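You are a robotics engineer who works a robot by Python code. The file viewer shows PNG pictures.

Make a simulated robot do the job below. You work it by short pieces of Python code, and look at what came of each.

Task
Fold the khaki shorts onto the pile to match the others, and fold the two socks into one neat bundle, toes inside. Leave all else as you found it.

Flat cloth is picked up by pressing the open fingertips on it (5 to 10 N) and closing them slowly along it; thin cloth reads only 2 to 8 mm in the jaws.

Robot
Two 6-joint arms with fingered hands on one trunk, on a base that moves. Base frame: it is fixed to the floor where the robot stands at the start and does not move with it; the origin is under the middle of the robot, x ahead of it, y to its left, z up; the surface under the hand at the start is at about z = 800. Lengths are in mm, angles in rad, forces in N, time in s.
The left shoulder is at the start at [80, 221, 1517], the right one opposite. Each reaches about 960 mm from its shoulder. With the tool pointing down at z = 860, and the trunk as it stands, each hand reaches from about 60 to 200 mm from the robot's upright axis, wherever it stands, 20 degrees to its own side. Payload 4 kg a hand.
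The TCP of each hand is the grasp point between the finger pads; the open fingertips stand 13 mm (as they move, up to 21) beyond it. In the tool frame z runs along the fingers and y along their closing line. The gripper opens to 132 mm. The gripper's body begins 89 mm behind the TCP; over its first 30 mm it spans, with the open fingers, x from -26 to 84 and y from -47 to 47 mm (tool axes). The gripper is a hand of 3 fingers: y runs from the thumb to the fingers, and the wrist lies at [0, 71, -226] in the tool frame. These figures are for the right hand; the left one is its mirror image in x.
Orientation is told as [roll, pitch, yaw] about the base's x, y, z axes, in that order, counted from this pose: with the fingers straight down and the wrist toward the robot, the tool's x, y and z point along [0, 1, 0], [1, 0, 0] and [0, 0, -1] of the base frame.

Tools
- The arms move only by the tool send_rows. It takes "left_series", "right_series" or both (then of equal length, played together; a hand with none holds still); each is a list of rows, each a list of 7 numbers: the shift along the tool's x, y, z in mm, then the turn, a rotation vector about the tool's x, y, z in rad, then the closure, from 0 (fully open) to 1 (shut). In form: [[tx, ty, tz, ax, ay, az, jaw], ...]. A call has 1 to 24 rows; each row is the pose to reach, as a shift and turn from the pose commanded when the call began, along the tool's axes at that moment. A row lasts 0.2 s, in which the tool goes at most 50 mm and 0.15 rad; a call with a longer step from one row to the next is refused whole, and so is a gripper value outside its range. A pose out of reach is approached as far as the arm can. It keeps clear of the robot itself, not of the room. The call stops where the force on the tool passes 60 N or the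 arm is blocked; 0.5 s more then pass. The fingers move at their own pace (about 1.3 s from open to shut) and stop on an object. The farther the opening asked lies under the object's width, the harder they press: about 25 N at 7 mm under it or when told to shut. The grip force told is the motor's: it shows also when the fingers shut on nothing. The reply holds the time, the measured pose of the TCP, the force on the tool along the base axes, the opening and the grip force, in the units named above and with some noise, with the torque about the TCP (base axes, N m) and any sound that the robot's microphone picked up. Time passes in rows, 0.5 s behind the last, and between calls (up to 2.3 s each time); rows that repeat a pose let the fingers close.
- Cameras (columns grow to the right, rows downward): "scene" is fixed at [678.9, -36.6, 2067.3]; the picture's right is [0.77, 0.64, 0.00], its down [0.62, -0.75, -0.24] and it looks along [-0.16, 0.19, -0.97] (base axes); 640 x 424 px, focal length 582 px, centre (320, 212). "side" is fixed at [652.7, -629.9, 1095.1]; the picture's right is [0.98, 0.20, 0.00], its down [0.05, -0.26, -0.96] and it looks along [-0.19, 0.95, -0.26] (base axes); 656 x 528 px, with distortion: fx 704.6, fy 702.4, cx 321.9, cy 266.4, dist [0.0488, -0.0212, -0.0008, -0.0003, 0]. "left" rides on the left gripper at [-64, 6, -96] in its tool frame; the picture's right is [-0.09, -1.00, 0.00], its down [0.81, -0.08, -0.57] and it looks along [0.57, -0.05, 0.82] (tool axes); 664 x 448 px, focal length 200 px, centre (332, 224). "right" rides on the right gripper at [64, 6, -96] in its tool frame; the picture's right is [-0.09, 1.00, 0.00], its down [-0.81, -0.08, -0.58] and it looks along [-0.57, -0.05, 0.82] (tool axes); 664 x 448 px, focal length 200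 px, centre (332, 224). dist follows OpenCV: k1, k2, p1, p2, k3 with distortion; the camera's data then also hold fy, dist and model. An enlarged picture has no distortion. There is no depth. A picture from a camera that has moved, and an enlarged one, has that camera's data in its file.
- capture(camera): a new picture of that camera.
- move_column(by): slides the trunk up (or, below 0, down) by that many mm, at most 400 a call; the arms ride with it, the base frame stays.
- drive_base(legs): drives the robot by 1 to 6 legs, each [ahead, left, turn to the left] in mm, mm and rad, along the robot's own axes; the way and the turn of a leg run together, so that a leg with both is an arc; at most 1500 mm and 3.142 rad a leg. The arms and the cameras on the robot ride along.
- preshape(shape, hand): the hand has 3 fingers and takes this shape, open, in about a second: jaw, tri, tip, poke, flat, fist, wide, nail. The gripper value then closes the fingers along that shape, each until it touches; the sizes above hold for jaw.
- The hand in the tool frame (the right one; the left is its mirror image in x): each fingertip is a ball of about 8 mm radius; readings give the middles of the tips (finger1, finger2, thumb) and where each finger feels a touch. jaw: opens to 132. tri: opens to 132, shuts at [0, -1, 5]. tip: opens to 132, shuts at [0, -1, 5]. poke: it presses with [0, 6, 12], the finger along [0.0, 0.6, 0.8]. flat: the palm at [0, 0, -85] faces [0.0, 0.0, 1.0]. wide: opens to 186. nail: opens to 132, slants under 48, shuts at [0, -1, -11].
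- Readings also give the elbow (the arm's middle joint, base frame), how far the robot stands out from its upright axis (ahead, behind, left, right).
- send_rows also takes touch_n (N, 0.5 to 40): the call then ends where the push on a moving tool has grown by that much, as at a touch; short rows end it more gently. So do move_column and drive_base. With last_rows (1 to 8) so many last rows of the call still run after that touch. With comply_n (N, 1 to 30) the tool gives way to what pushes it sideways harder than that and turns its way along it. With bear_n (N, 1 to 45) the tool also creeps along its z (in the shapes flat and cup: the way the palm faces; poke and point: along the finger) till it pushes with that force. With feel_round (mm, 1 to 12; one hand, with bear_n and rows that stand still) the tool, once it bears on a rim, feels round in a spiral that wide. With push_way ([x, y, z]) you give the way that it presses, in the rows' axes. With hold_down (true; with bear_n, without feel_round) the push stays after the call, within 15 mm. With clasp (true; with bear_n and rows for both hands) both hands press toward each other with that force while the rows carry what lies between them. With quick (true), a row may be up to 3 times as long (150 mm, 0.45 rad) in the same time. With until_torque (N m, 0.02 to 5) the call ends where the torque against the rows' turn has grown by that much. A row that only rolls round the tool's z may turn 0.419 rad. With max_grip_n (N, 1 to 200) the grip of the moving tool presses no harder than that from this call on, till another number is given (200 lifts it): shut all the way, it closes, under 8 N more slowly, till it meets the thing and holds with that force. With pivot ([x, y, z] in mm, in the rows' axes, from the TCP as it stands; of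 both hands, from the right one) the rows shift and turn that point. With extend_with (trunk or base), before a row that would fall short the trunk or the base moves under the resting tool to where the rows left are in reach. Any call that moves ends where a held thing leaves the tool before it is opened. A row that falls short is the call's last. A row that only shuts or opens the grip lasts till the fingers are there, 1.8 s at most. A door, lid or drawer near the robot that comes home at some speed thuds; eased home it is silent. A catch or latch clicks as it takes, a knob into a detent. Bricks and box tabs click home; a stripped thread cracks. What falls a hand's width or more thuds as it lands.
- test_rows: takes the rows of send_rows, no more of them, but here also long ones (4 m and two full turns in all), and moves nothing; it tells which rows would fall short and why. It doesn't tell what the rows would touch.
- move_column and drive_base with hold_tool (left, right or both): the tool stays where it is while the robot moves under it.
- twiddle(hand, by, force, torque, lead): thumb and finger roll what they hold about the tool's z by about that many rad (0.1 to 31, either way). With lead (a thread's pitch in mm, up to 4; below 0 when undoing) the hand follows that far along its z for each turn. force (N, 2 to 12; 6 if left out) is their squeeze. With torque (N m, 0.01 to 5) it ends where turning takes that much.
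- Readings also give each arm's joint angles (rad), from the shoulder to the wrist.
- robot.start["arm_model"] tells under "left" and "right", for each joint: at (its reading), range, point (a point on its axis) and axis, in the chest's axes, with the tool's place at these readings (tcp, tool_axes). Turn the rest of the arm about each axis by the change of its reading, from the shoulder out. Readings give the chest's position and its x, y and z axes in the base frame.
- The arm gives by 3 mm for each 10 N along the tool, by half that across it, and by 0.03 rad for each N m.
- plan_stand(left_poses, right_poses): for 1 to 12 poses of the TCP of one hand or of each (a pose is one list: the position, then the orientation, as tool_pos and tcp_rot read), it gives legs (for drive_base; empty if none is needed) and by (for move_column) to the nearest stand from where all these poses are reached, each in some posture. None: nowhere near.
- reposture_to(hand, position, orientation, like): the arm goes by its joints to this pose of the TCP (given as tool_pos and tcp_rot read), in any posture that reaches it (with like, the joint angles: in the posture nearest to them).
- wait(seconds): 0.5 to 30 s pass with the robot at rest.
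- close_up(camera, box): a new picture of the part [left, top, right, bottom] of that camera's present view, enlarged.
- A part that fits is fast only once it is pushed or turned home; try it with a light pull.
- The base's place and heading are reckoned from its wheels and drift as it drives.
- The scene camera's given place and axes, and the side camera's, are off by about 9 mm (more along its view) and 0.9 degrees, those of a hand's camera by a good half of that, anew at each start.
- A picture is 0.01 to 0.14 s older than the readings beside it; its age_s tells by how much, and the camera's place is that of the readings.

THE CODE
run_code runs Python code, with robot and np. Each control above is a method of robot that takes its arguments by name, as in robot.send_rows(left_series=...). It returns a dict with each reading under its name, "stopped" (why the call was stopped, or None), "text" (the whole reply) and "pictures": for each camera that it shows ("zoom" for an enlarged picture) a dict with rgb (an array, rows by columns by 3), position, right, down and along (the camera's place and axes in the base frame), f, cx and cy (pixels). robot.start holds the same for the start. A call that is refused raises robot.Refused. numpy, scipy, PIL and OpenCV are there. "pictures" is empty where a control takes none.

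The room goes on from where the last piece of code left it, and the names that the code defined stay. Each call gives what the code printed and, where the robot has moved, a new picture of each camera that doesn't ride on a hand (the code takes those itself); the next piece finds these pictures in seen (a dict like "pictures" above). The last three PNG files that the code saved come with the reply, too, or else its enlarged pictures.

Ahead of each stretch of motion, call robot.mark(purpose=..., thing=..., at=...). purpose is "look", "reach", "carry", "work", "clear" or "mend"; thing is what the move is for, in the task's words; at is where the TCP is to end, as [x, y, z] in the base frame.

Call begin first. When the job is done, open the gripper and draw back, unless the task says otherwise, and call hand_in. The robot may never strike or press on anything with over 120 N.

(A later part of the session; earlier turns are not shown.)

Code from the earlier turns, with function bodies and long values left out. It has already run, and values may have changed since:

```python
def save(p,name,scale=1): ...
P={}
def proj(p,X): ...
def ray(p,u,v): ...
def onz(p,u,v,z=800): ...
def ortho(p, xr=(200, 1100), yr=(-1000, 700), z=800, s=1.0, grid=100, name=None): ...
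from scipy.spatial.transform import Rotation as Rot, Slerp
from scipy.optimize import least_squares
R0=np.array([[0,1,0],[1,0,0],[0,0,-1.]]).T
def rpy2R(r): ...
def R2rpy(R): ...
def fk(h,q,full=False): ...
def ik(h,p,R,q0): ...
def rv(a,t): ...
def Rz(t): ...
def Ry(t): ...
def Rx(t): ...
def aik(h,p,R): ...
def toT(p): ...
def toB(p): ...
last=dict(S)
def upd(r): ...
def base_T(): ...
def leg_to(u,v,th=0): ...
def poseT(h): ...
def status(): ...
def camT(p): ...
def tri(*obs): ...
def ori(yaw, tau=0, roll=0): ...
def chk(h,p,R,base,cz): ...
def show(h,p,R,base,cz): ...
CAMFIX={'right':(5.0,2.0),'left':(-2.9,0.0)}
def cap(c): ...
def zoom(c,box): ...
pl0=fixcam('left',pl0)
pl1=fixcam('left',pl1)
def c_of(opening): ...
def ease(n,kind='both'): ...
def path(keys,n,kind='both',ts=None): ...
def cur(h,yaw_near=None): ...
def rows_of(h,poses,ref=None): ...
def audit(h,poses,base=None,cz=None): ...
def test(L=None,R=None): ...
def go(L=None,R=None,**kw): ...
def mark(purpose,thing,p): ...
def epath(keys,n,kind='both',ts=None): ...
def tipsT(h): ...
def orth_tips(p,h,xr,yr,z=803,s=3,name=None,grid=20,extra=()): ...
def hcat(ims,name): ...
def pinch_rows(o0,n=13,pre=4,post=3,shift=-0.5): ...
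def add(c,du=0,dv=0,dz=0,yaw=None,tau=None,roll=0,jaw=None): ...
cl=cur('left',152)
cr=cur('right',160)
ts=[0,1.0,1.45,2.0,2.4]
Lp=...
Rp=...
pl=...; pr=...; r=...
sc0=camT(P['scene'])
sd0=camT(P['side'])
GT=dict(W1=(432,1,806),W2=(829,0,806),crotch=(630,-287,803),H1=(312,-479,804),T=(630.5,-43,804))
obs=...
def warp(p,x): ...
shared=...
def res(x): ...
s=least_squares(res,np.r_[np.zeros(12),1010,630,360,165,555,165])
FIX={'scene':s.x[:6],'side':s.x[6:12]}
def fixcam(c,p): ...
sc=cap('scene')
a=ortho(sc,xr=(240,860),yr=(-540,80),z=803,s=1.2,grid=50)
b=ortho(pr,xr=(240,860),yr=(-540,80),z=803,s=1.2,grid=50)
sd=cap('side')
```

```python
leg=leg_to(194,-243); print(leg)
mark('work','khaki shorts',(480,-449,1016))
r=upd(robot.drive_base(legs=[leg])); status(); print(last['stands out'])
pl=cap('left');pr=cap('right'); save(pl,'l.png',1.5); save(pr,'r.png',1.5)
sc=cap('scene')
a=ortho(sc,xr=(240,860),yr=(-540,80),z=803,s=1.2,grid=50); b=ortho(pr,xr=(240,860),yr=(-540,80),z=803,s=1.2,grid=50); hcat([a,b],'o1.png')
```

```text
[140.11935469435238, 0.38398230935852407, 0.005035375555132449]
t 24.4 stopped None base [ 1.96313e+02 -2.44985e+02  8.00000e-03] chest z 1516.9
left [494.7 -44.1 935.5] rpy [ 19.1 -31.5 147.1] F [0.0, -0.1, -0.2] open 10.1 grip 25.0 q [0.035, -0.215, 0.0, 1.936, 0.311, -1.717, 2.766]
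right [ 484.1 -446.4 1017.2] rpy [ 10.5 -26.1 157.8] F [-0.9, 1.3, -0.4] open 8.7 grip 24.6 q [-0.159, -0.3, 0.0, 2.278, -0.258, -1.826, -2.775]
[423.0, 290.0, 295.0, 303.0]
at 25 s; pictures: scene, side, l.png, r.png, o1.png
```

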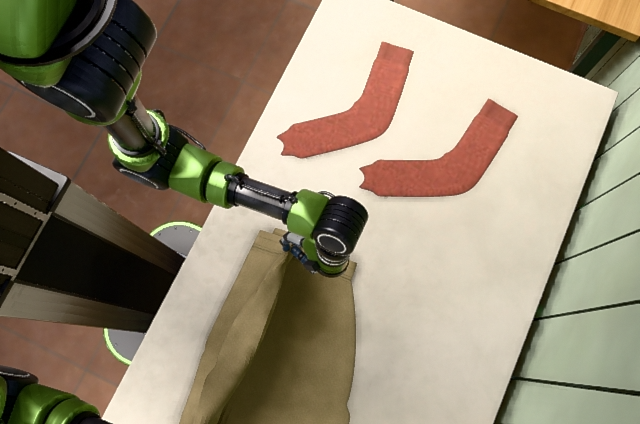

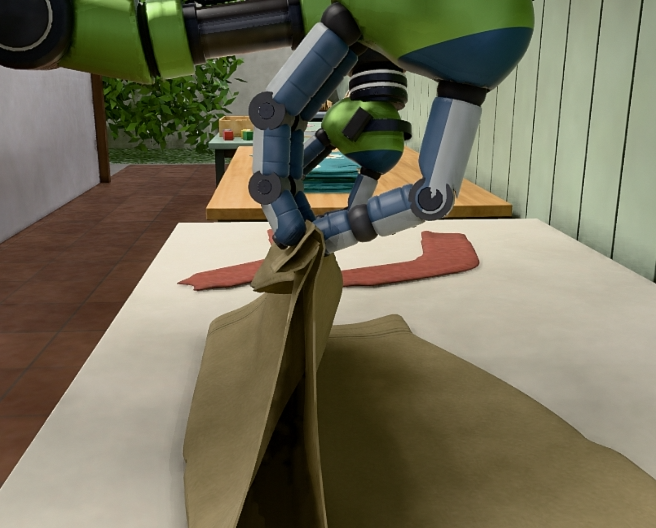

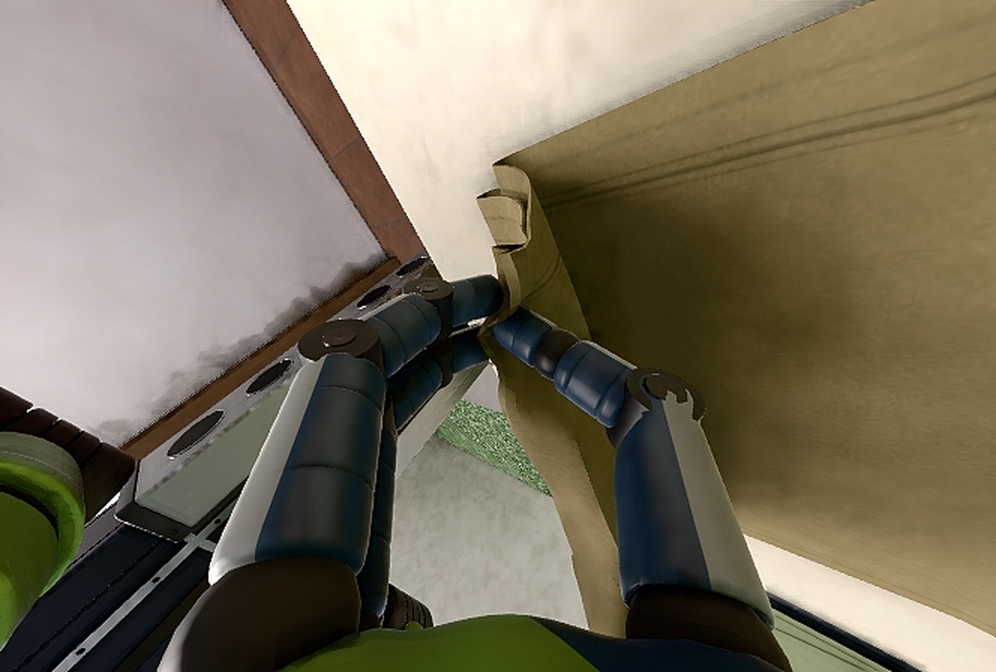

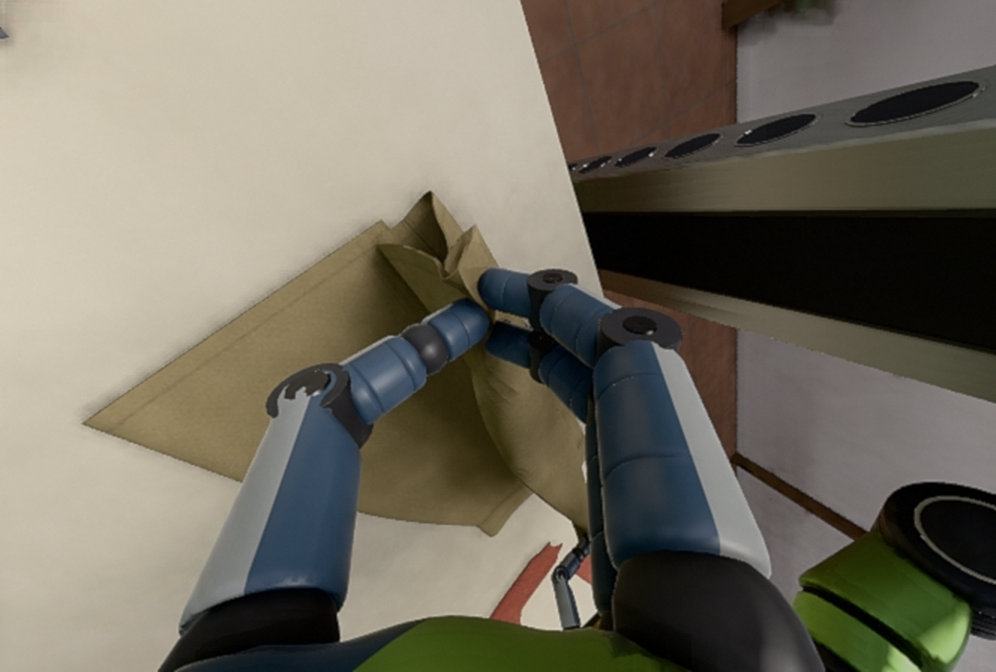

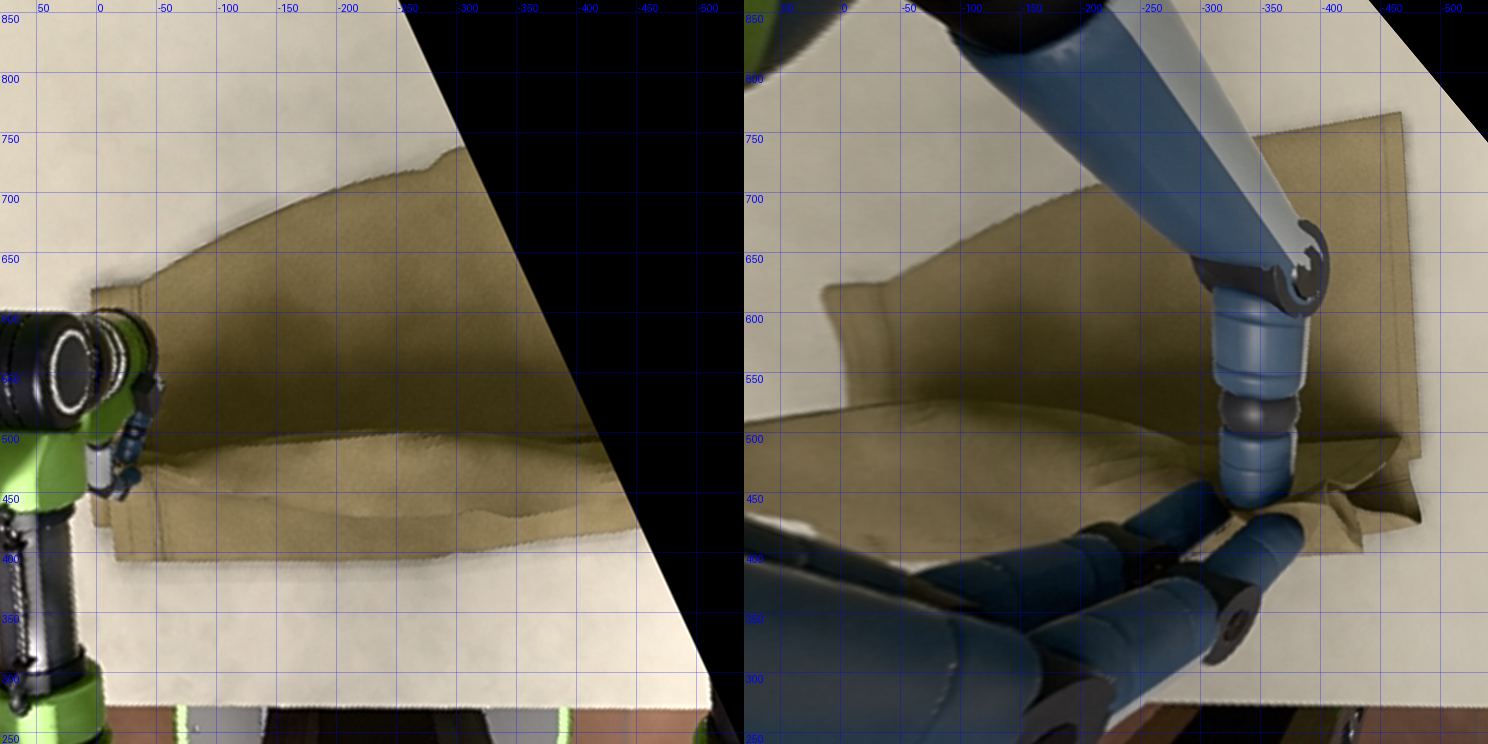

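```python
cl=cur('left',152);cr=cur('right',160)
ts=[0,1,2,2.6]
Lp=path([cl,(540,-42,905,152,38,0,1),(578,-39,865,153,40,0,1),(596,-38,838,154,40,0,1)],14,'both',ts=ts)
Rp=path([cr,(595,-442,985,160,31,0,1),(698,-438,897,162,34,0,1),(742,-436,838,163,35,0,1)],14,'both',ts=ts)
print(np.round([np.linalg.norm(a[0]-b[0]) for a,b in zip(Lp,Rp)]))
r=test(Lp,Rp)
if 'fall short' not in r['text']:
    mark('work','khaki shorts',Rp[-1][0])
    r=go(Lp,Rp)
    pl=cap('left');pr=cap('right'); save(pl,'l.png',1.5); save(pr,'r.png',1.5)
    sc=zoom('scene',[140,200,440,424]); save(sc,'z.png',1.5)
```

```text
[411. 411. 410. 411. 411. 412. 413. 414. 416. 418. 420. 422. 423. 424.]
left margins [0.24, 0.24, 0.25, 0.25, 0.26, 0.26, 0.27, 0.27, 0.28, 0.28, 0.29, 0.29, 0.29, 0.29] maxD 627 step 12.9 0.011
right margins [0.17, 0.17, 0.17, 0.18, 0.21, 0.21, 0.21, 0.21, 0.22, 0.23, 0.24, 0.25, 0.27, 0.27] maxD 708 step 33.1 0.016
every row is in reach
left fingertips at the last pose, as now bent (base frame): [[576.0, 133.0, 838.0], [573.0, 111.0, 845.0], [587.0, 119.0, 836.0]]
right fingertips at the last pose, as now bent (base frame): [[821.0, -238.0, 843.0], [821.0, -214.0, 838.0], [834.0, -226.0, 836.0]]
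t 28.3 stopped None base [ 1.96120e+02 -2.44932e+02  8.00000e-03] chest z 1516.9
left [594.  -39.7 840.4] rpy [ 20.3 -35.2 147.5] F [-0.3, -0.3, -0.2] open 10.0 grip 25.1 q [0.033, 0.122, 0.0, 1.279, 0.288, -1.464, 2.714]
right [ 740.5 -436.5  837.5] rpy [ 11.4 -33.1 159.5] F [-1.7, 1.5, -1.0] open 9.0 grip 25.0 q [-0.084, 0.557, 0.0, 0.654, -0.211, -1.168, -2.737]
at 28 s; pictures: scene, side, l.png, r.png, z.png
```

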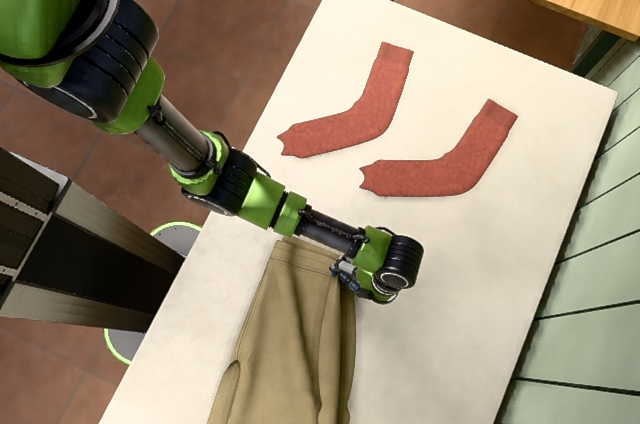

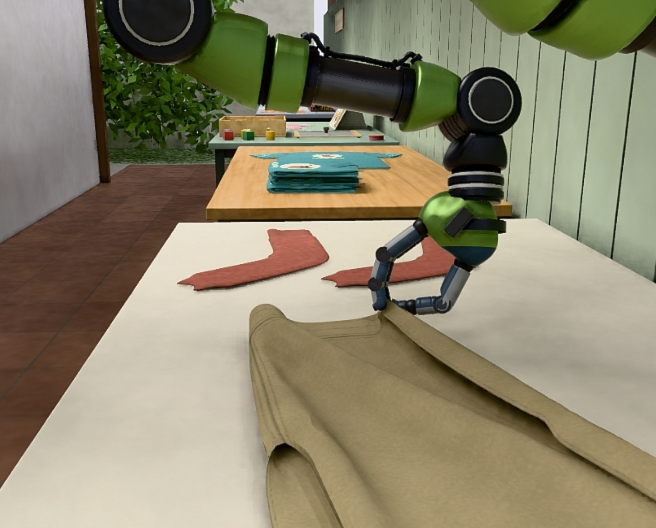

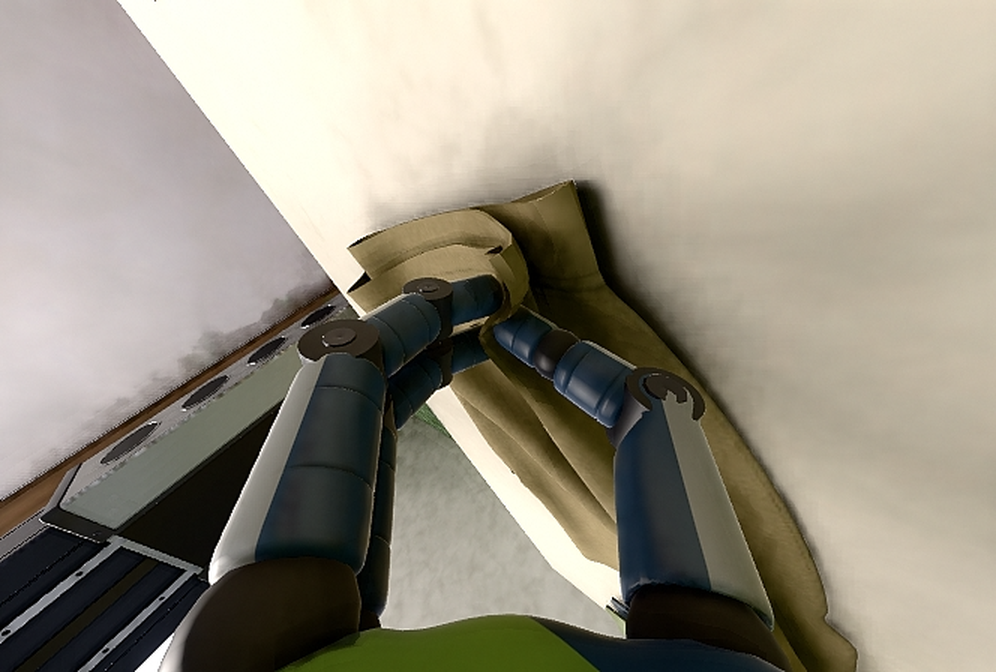

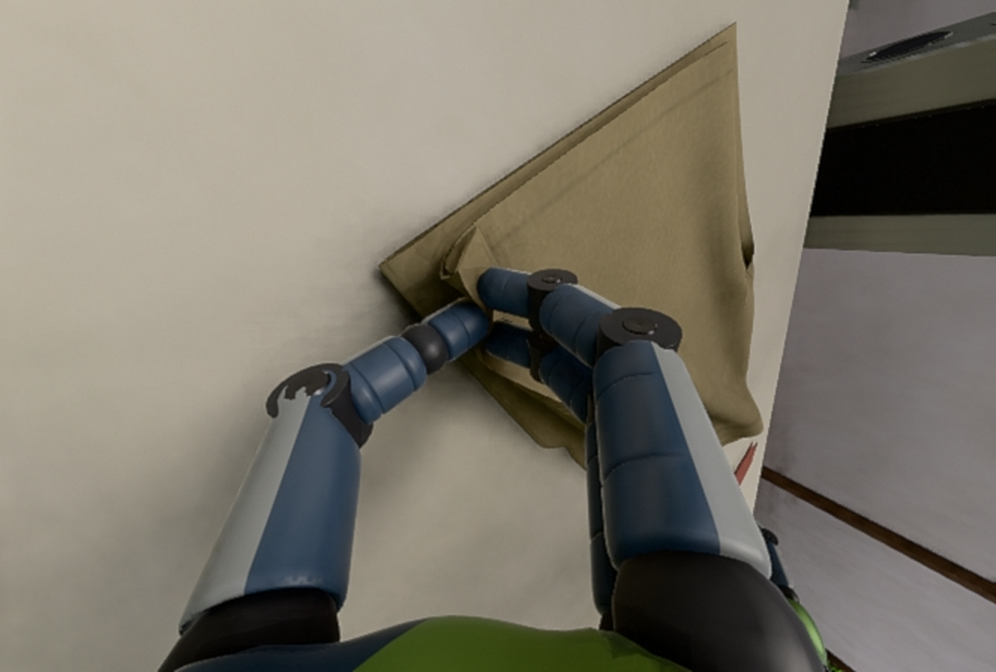

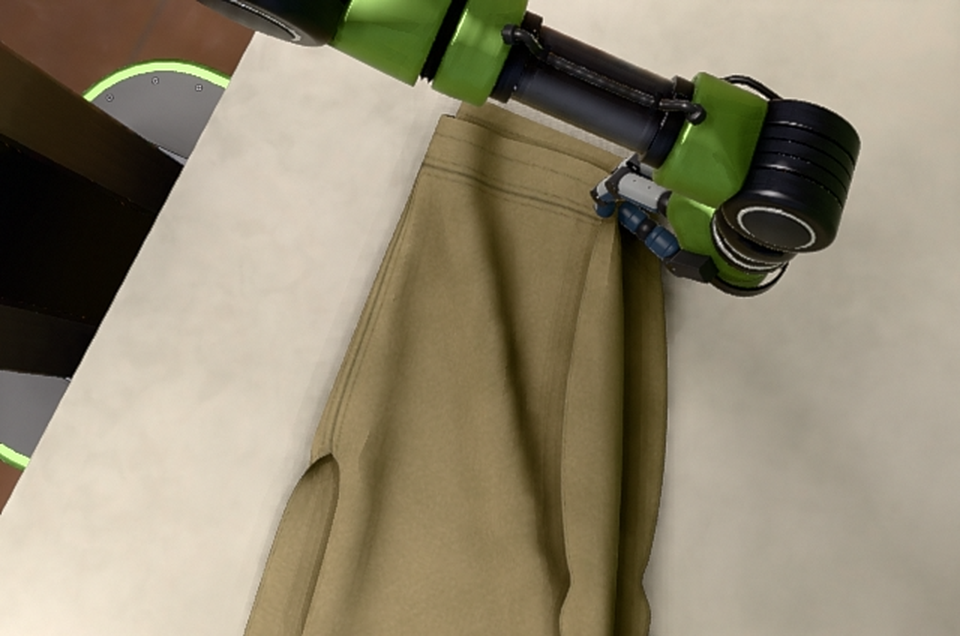

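```python
a=ortho(sc,xr=(360,820),yr=(-520,60),z=812,s=1.4,grid=50); b=ortho(pr,xr=(360,820),yr=(-520,60),z=808,s=1.4,grid=50); hcat([a,b],'o1.png')
sd=zoom('side',[220,270,656,528]); save(sd,'z.png',2)
z=zoom('right',[230,110,400,260]); save(z,'z2.png',1.5)
```

```text
at 28 s; pictures: o1.png, z.png, z2.png
```

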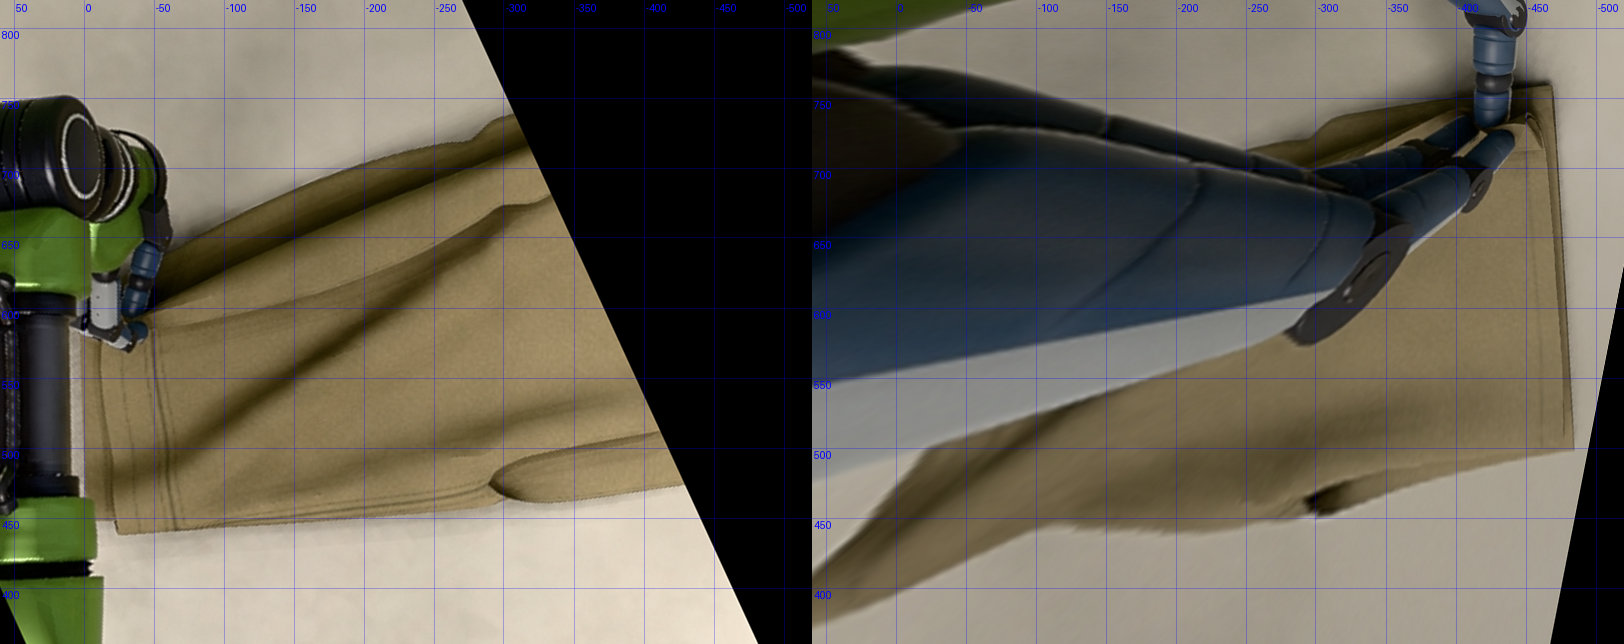

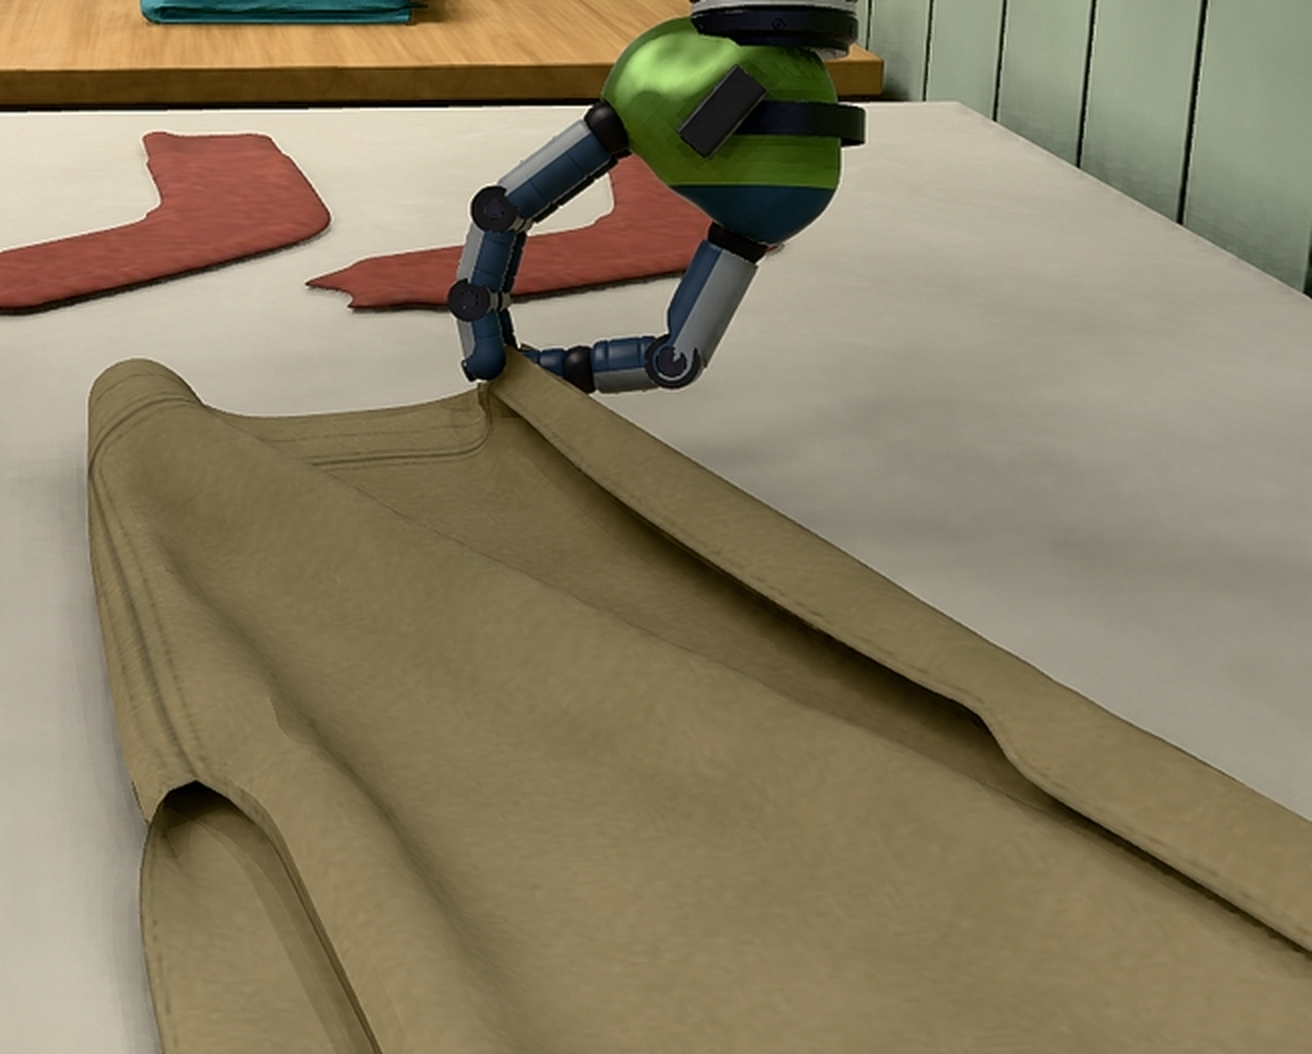

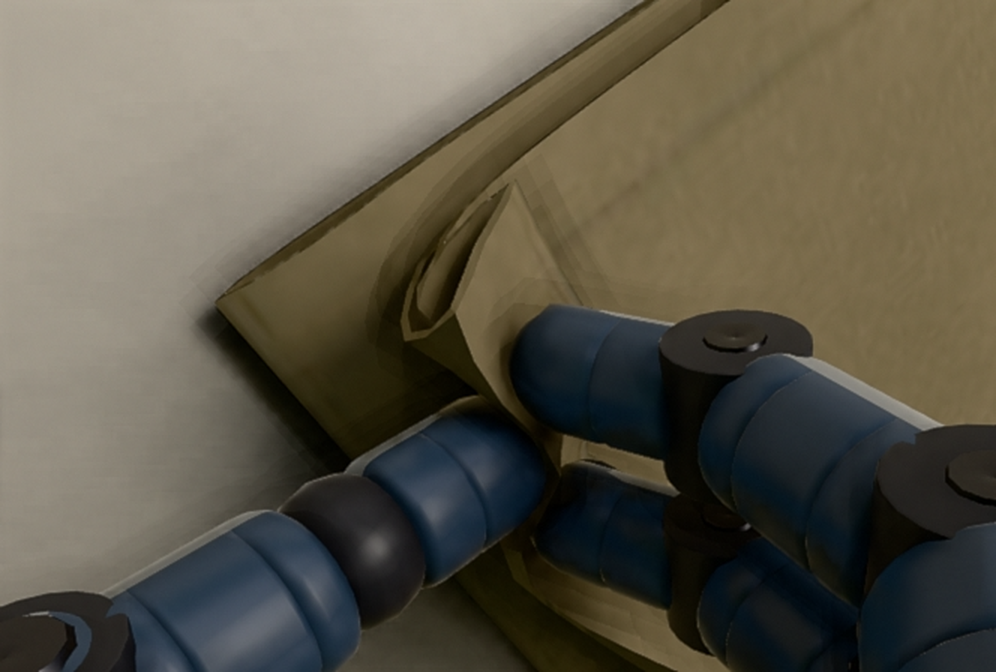

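```python
cl=cur('left',152);cr=cur('right',160)
j1=c_of(30); j2=c_of(50)
ts=[0,.7,1.5,2.3,3.3]
Lp=path([cl,add(cl,-8,3,-8,tau=36,jaw=1),add(cl,-4,3,-4,tau=32,jaw=j1),add(cl,28,3,8,tau=24,jaw=j2),add(cl,50,3,85,tau=10,jaw=j2)],17,'lin',ts=ts)
Rp=path([cr,add(cr,-9,-2,-7,tau=32,jaw=1),add(cr,-5,-2,-3,tau=29,jaw=j1),add(cr,27,-2,9,tau=20,jaw=j2),add(cr,45,-2,85,tau=8,jaw=j2)],17,'lin',ts=ts)
r=test(Lp,Rp)
if 'fall short' not in r['text']:
    mark('clear','khaki shorts',Rp[-1][0])
    r=go(Lp,Rp)
    pl=cap('left');pr=cap('right'); save(pl,'l.png',1.5); save(pr,'r.png',1.5)
    sc=zoom('scene',[140,200,440,424])
    a=ortho(sc,xr=(360,820),yr=(-520,60),z=812,s=1.4,grid=50); b=ortho(pr,xr=(360,820),yr=(-520,60),z=808,s=1.4,grid=50); hcat([a,b],'o1.png')
```

```text
left margins [0.3, 0.3, 0.31, 0.31, 0.32, 0.32, 0.32, 0.33, 0.33, 0.34, 0.34, 0.35, 0.36, 0.36, 0.36, 0.36, 0.36] maxD 620 step 21.1 0.054
right margins [0.27, 0.28, 0.28, 0.28, 0.28, 0.28, 0.28, 0.28, 0.28, 0.29, 0.3, 0.31, 0.31, 0.31, 0.3, 0.3, 0.29] maxD 703 step 20.7 0.044
every row is in reach
left fingertips at the last pose, as now bent (base frame): [[625.0, 149.0, 922.0], [619.0, 126.0, 923.0], [636.0, 135.0, 923.0]]
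right fingertips at the last pose, as now bent (base frame): [[864.0, -228.0, 922.0], [866.0, -204.0, 921.0], [879.0, -216.0, 923.0]]
t 32.3 stopped None base [ 1.96094e+02 -2.45028e+02  8.00000e-03] chest z 1517.0
left [644.1 -36.2 925.3] rpy [  4.2  -9.  153.5] F [-0.4, -0.3, 0.8] open 48.7 grip 0.0 q [0.047, -0.096, 0.0, 1.834, 0.319, -1.293, 2.641]
right [ 784.4 -437.4  924.4] rpy [  2.6  -7.8 162.7] F [-0.2, -0.1, -0.2] open 49.8 grip 0.0 q [-0.094, 0.253, 0.0, 1.414, -0.264, -1.162, -2.717]
at 32 s; pictures: scene, side, l.png, r.png, o1.png
```

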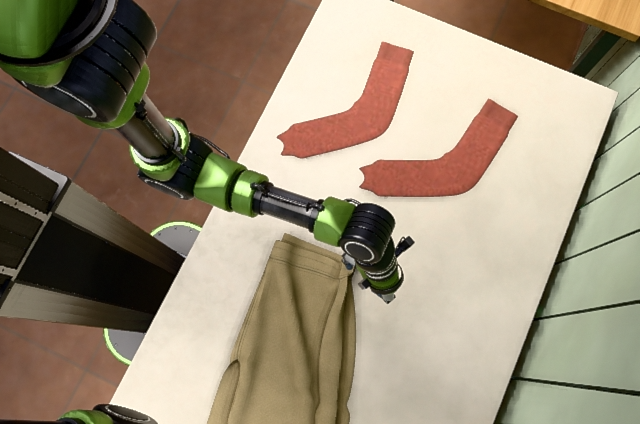

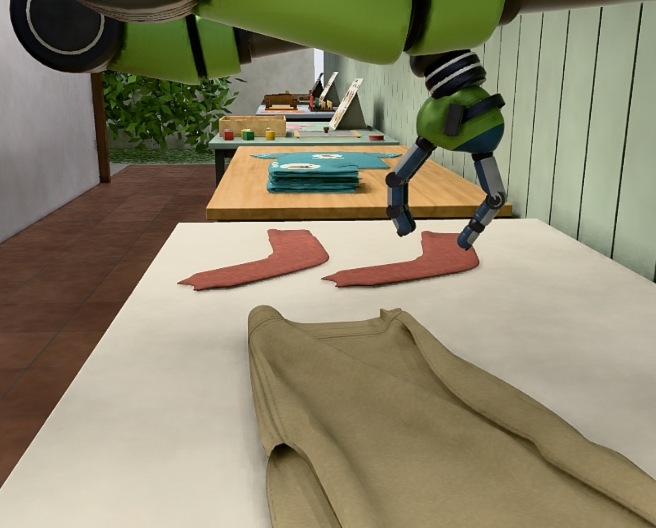

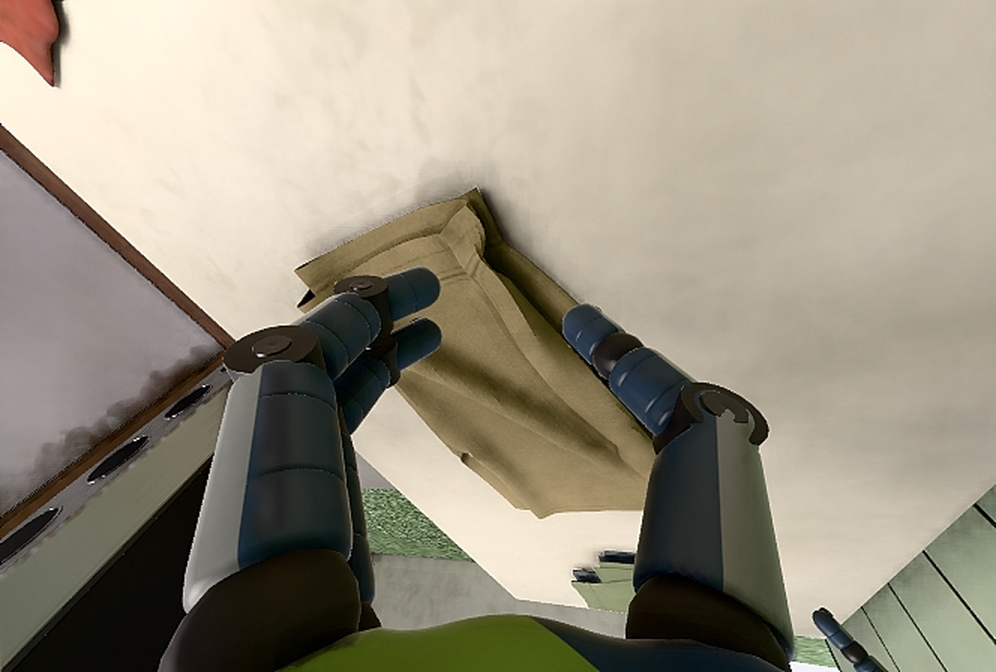

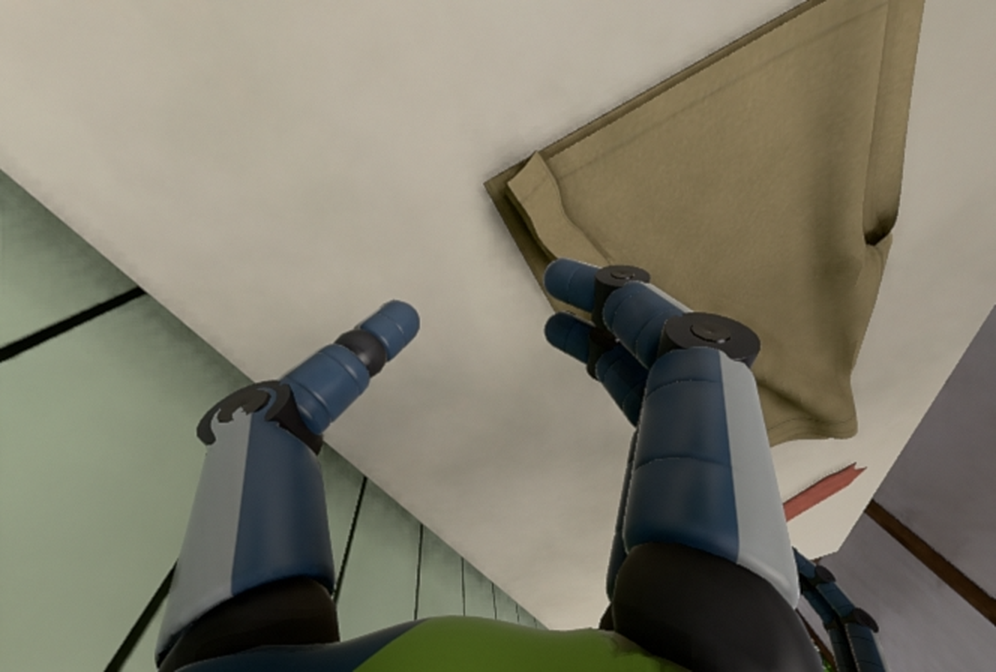

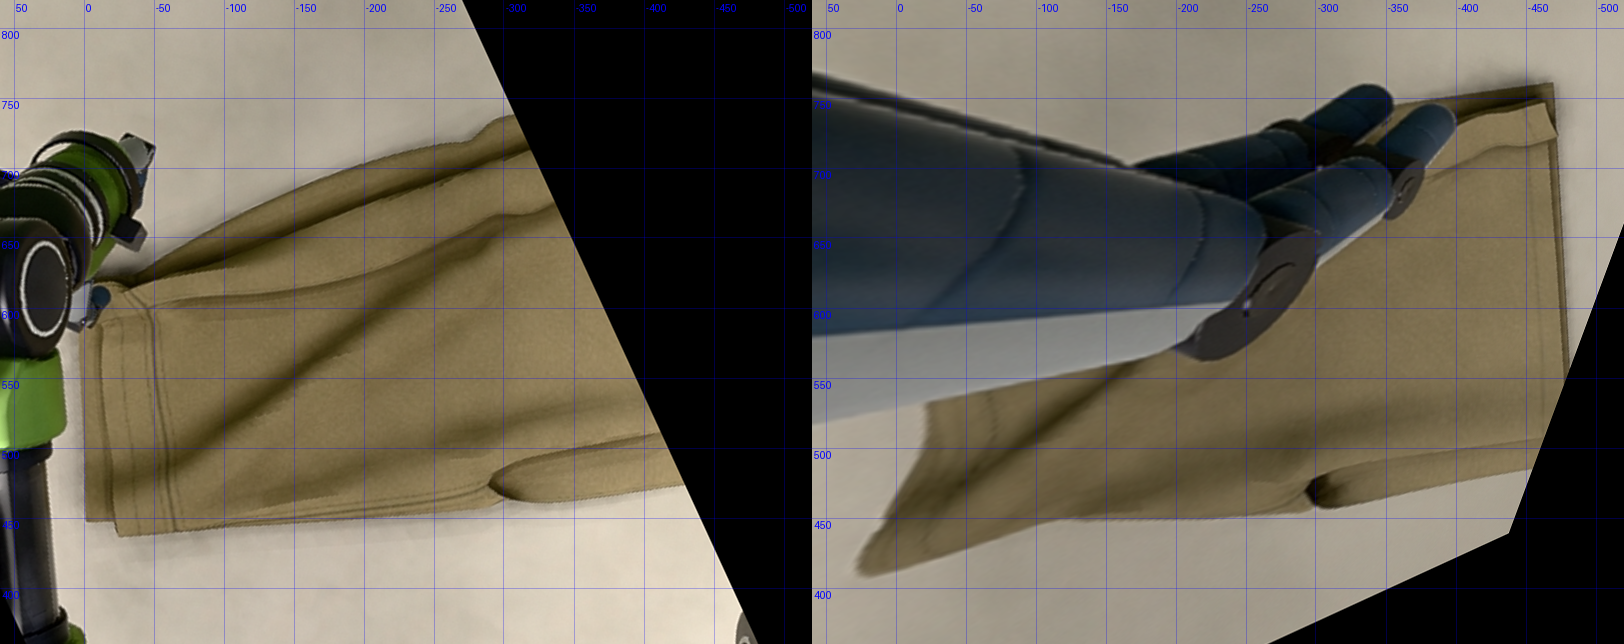

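```python
sd=zoom('side',[360,290,656,528]); save(sd,'z.png',2)
zr=zoom('right',[300,80,440,200]); save(zr,'z2.png',1.6)
zl=zoom('left',[260,110,450,340]); save(zl,'z3.png',1.8)
```

```text
at 32 s; pictures: z.png, z2.png, z3.png
```

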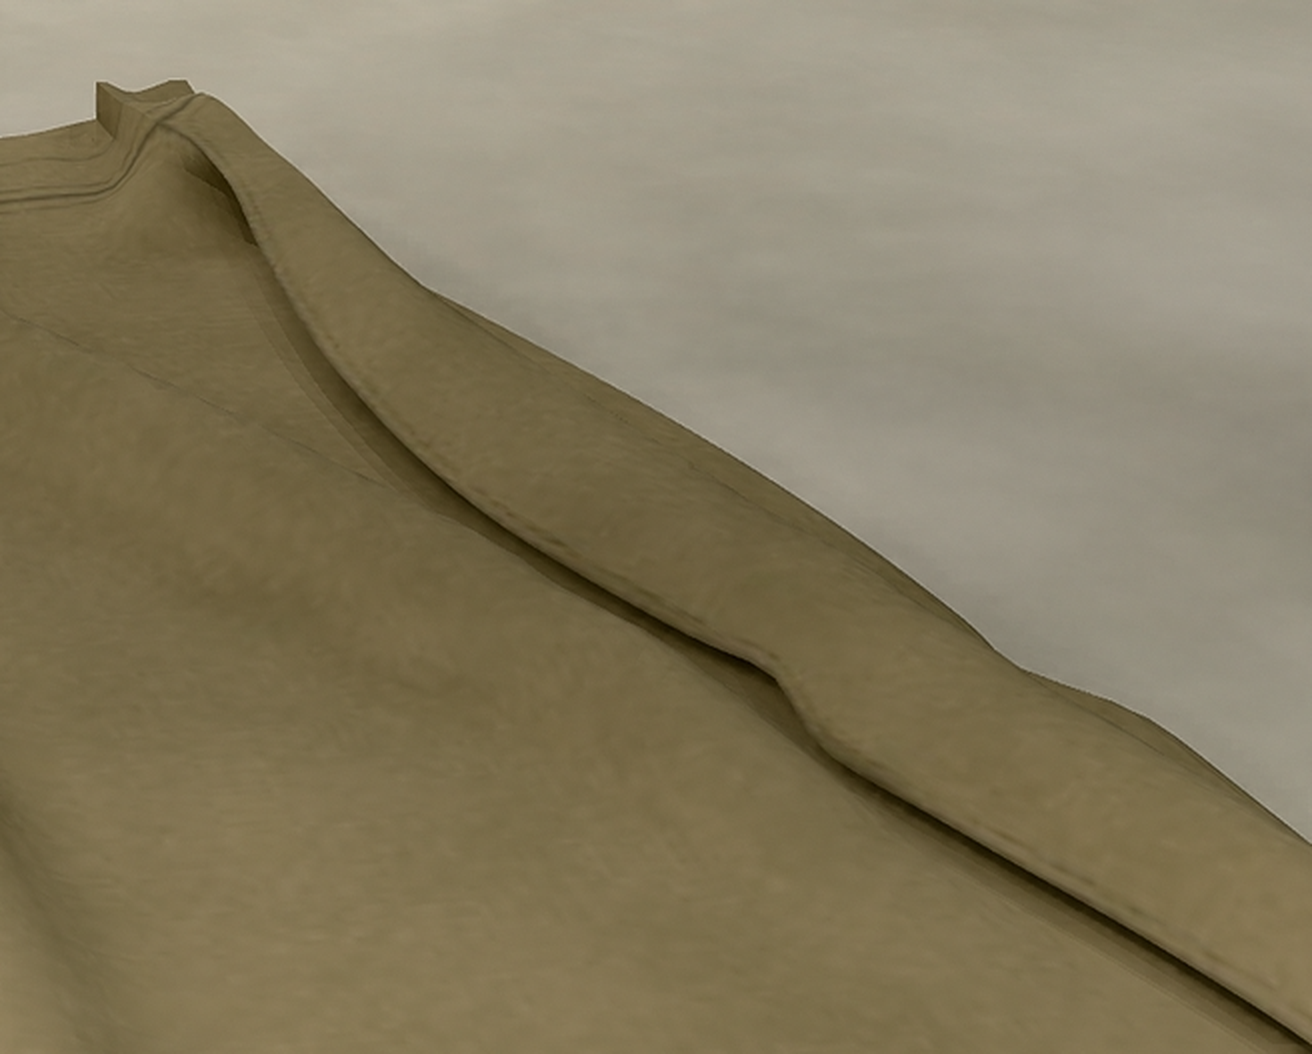

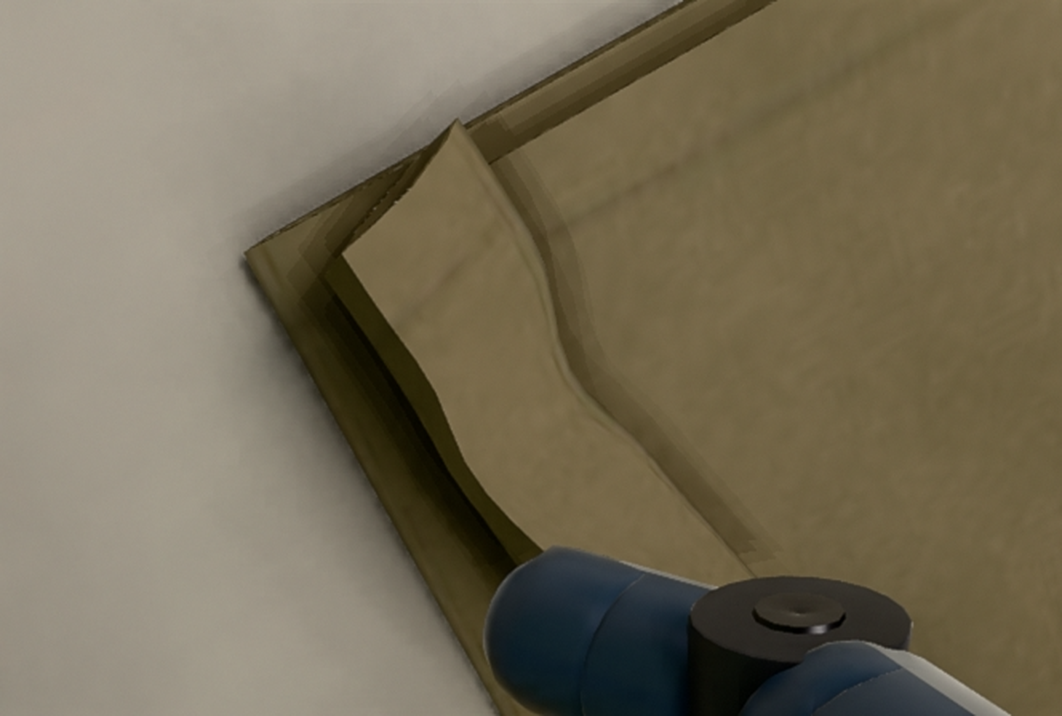

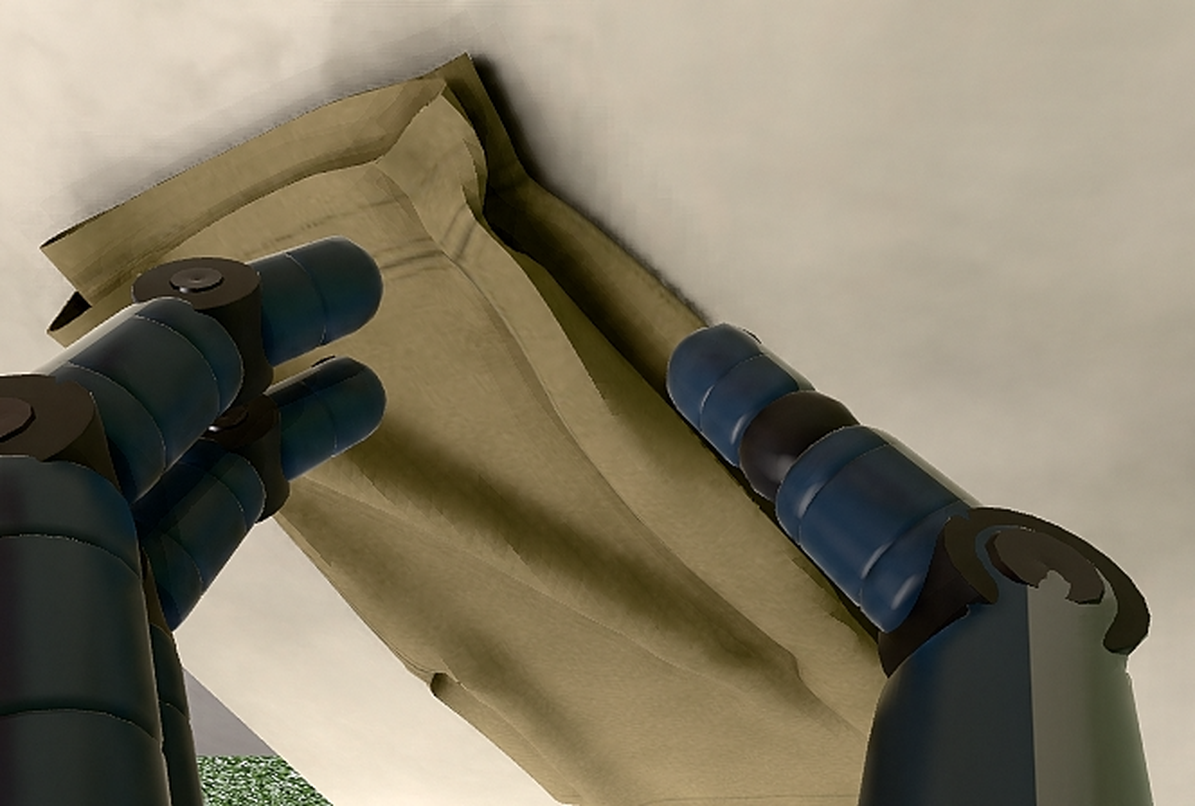

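```python
sz=zoom('scene',[290,330,380,420]); save(sz,'z.png',1.5)
print(sz['rgb'].shape)
uv,_=proj(sc,[660,-280,812]); print(uv)
print('notch',tri((sd,775/2,672/2),(zl,793/1.8,657/1.8)),tri((sd,775/2,672/2),(sc,*uv)),tri((zl,793/1.8,657/1.8),(sc,*uv)))
uv2,_=proj(sc,[667,-298,812])
print('notch2',tri((sd,820/2,750/2),(zl,801/1.8,681/1.8)),tri((sd,820/2,750/2),(sc,*uv2)))
uv3,_=proj(sc,[722,-278,812])
print('lower notch',tri((sd,1020/2,668/2),(sc,*uv3)))
for z in (808,815,822,830):
    print(z,[np.round(onz(sd,u/2,v/2,z)[:2]) for u,v in [(255,235),(330,350),(450,480),(620,595),(775,672),(820,750),(1050,885),(1310,1030)]])
```

```text
(424, 640, 3)
[375.40485525 367.57191249]
notch (array([ 666.2, -295.4,  811.6]), [1.0, 1.0]) (array([ 665.8, -282.7,  805.6]), [6.2, 6.2]) (array([ 663. , -279.8,  821. ]), [3.1, 3.1])
notch2 (array([ 666.3, -318.6,  810. ]), [0.3, 0.3]) (array([ 670.6, -300.3,  799.6]), [3.6, 3.6])
lower notch (array([ 721.8, -278.2,  800.5]), [0.9, 0.9])
808 [array([620., -71.]), array([ 623., -141.]), array([ 632., -208.]), array([ 651., -258.]), array([ 670., -289.]), array([ 668., -315.]), array([ 689., -358.]), array([ 710., -397.])]
815 [array([617., -88.]), array([ 619., -157.]), array([ 628., -222.]), array([ 647., -271.]), array([ 665., -301.]), array([ 663., -327.]), array([ 683., -368.]), array([ 704., -407.])]
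822 [array([ 613., -106.]), array([ 615., -173.]), array([ 624., -236.]), array([ 642., -284.]), array([ 660., -313.]), array([ 658., -338.]), array([ 678., -379.]), array([ 698., -416.])]
830 [array([ 608., -126.]), array([ 611., -191.]), array([ 619., -252.]), array([ 637., -299.]), array([ 654., -327.]), array([ 652., -351.]), array([ 672., -391.]), array([ 691., -427.])]
at 32 s; pictures: z.png
```

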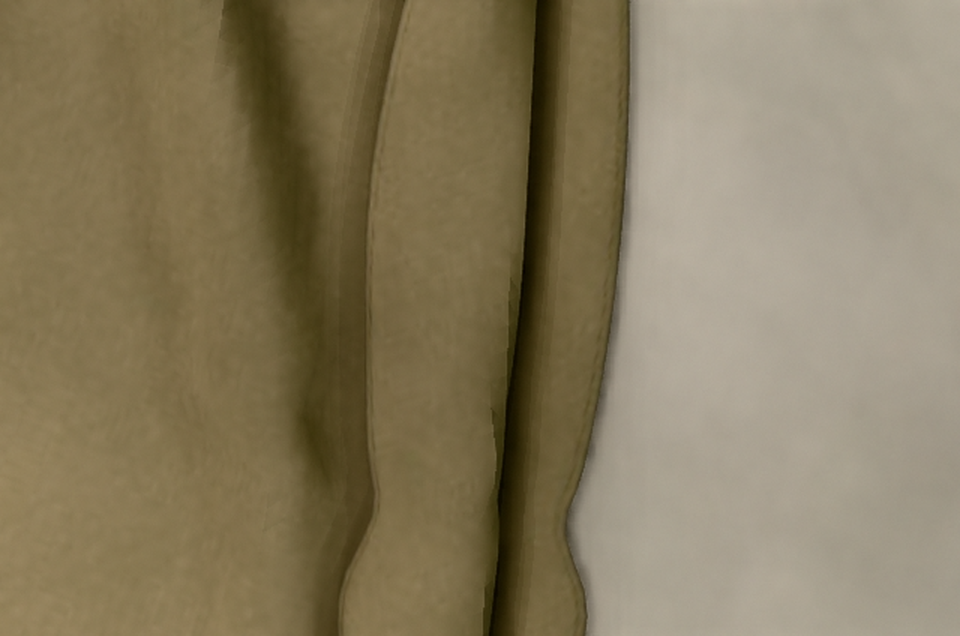

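```python
def key(p,R,j,yaw_near):
    r,t,y=Rot.from_matrix(R@R0.T).as_euler('XYZ',degrees=True); y+=360*np.round((yaw_near-y)/360)
    return (p[0],p[1],p[2],y,t,r,j)
def tipkey(tip,yaw,tilt,op,which='fingers'):
    R=Rz(np.radians(yaw))@R0@Rx(np.radians(tilt))
    off=np.array([0,op/2+8,5]) if which=='fingers' else np.array([0,-op/2-9.5,4])
    return key(np.array(tip,float)-R@off,R,c_of(op),yaw)
k=tipkey((590,-118,816),148,20,85); print(np.round(k,1))
cl=cur('left',152);cr=cur('right',160)
Lk=[cl]+[tipkey(t,148,20,85) for t in [(590,-116,850),(590,-118,817),(622,-113,816),(646,-111,825),(682,-112,822),(700,-120,865)]]
Rk=[cr]+[tipkey(t,172,20,85) for t in [(674,-395,850),(672,-392,817),(708,-386,816),(739,-381,826),(782,-373,822),(797,-365,865)]]
ts=[0,1.5,2.3,3.2,3.9,4.8,5.6]
Lp=path(Lk,24,'lin',ts=ts);Rp=path(Rk,24,'lin',ts=ts)
r=test(Lp,Rp)
print(np.round([ (p+R@np.array([0,50.5,5])) for p,R,j in Rp]))
```

```text
[ 6.288e+02 -1.422e+02  8.380e+02  1.464e+02 -1.690e+01 -1.090e+01
  4.000e-01]
left margins [0.41, 0.46, 0.53, 0.59, 0.66, 0.71, 0.75, 0.79, 0.83, 0.83, 0.84, 0.87, 0.89, 0.89, 0.88, 0.86, 0.86, 0.87, 0.87, 0.88, 0.88, 0.83, 0.76, 0.69] maxD 587 step 26.8 0.131
right margins [0.32, 0.36, 0.43, 0.51, 0.61, 0.69, 0.74, 0.8, 0.85, 0.87, 0.87, 0.87, 0.86, 0.86, 0.84, 0.82, 0.82, 0.83, 0.85, 0.87, 0.88, 0.84, 0.77, 0.7] maxD 645 step 19.3 0.127
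every row is in reach
left fingertips at the last pose, as now bent (base frame): [[726.0, 77.0, 870.0], [719.0, 54.0, 870.0], [783.0, 48.0, 894.0]]
right fingertips at the last pose, as now bent (base frame): [[884.0, -152.0, 871.0], [881.0, -129.0, 871.0], [945.0, -133.0, 895.0]]
[[ 720. -416.  913.]
 [ 706. -410.  900.]
 [ 694. -405.  887.]
 [ 685. -401.  875.]
 [ 678. -398.  864.]
 [ 675. -396.  854.]
 [ 673. -394.  844.]
 [ 673. -393.  832.]
 [ 672. -393.  821.]
 [ 672. -392.  817.]
 [ 677. -390.  816.]
 [ 688. -389.  816.]
 [ 700. -387.  816.]
 [ 711. -386.  816.]
 [ 721. -384.  820.]
 [ 731. -382.  825.]
 [ 742. -380.  826.]
 [ 754. -379.  825.]
 [ 767. -376.  823.]
 [ 778. -374.  822.]
 [ 785. -372.  823.]
 [ 790. -370.  832.]
 [ 795. -367.  847.]
 [ 797. -365.  865.]]
at 32 s; pictures: scene, side
```

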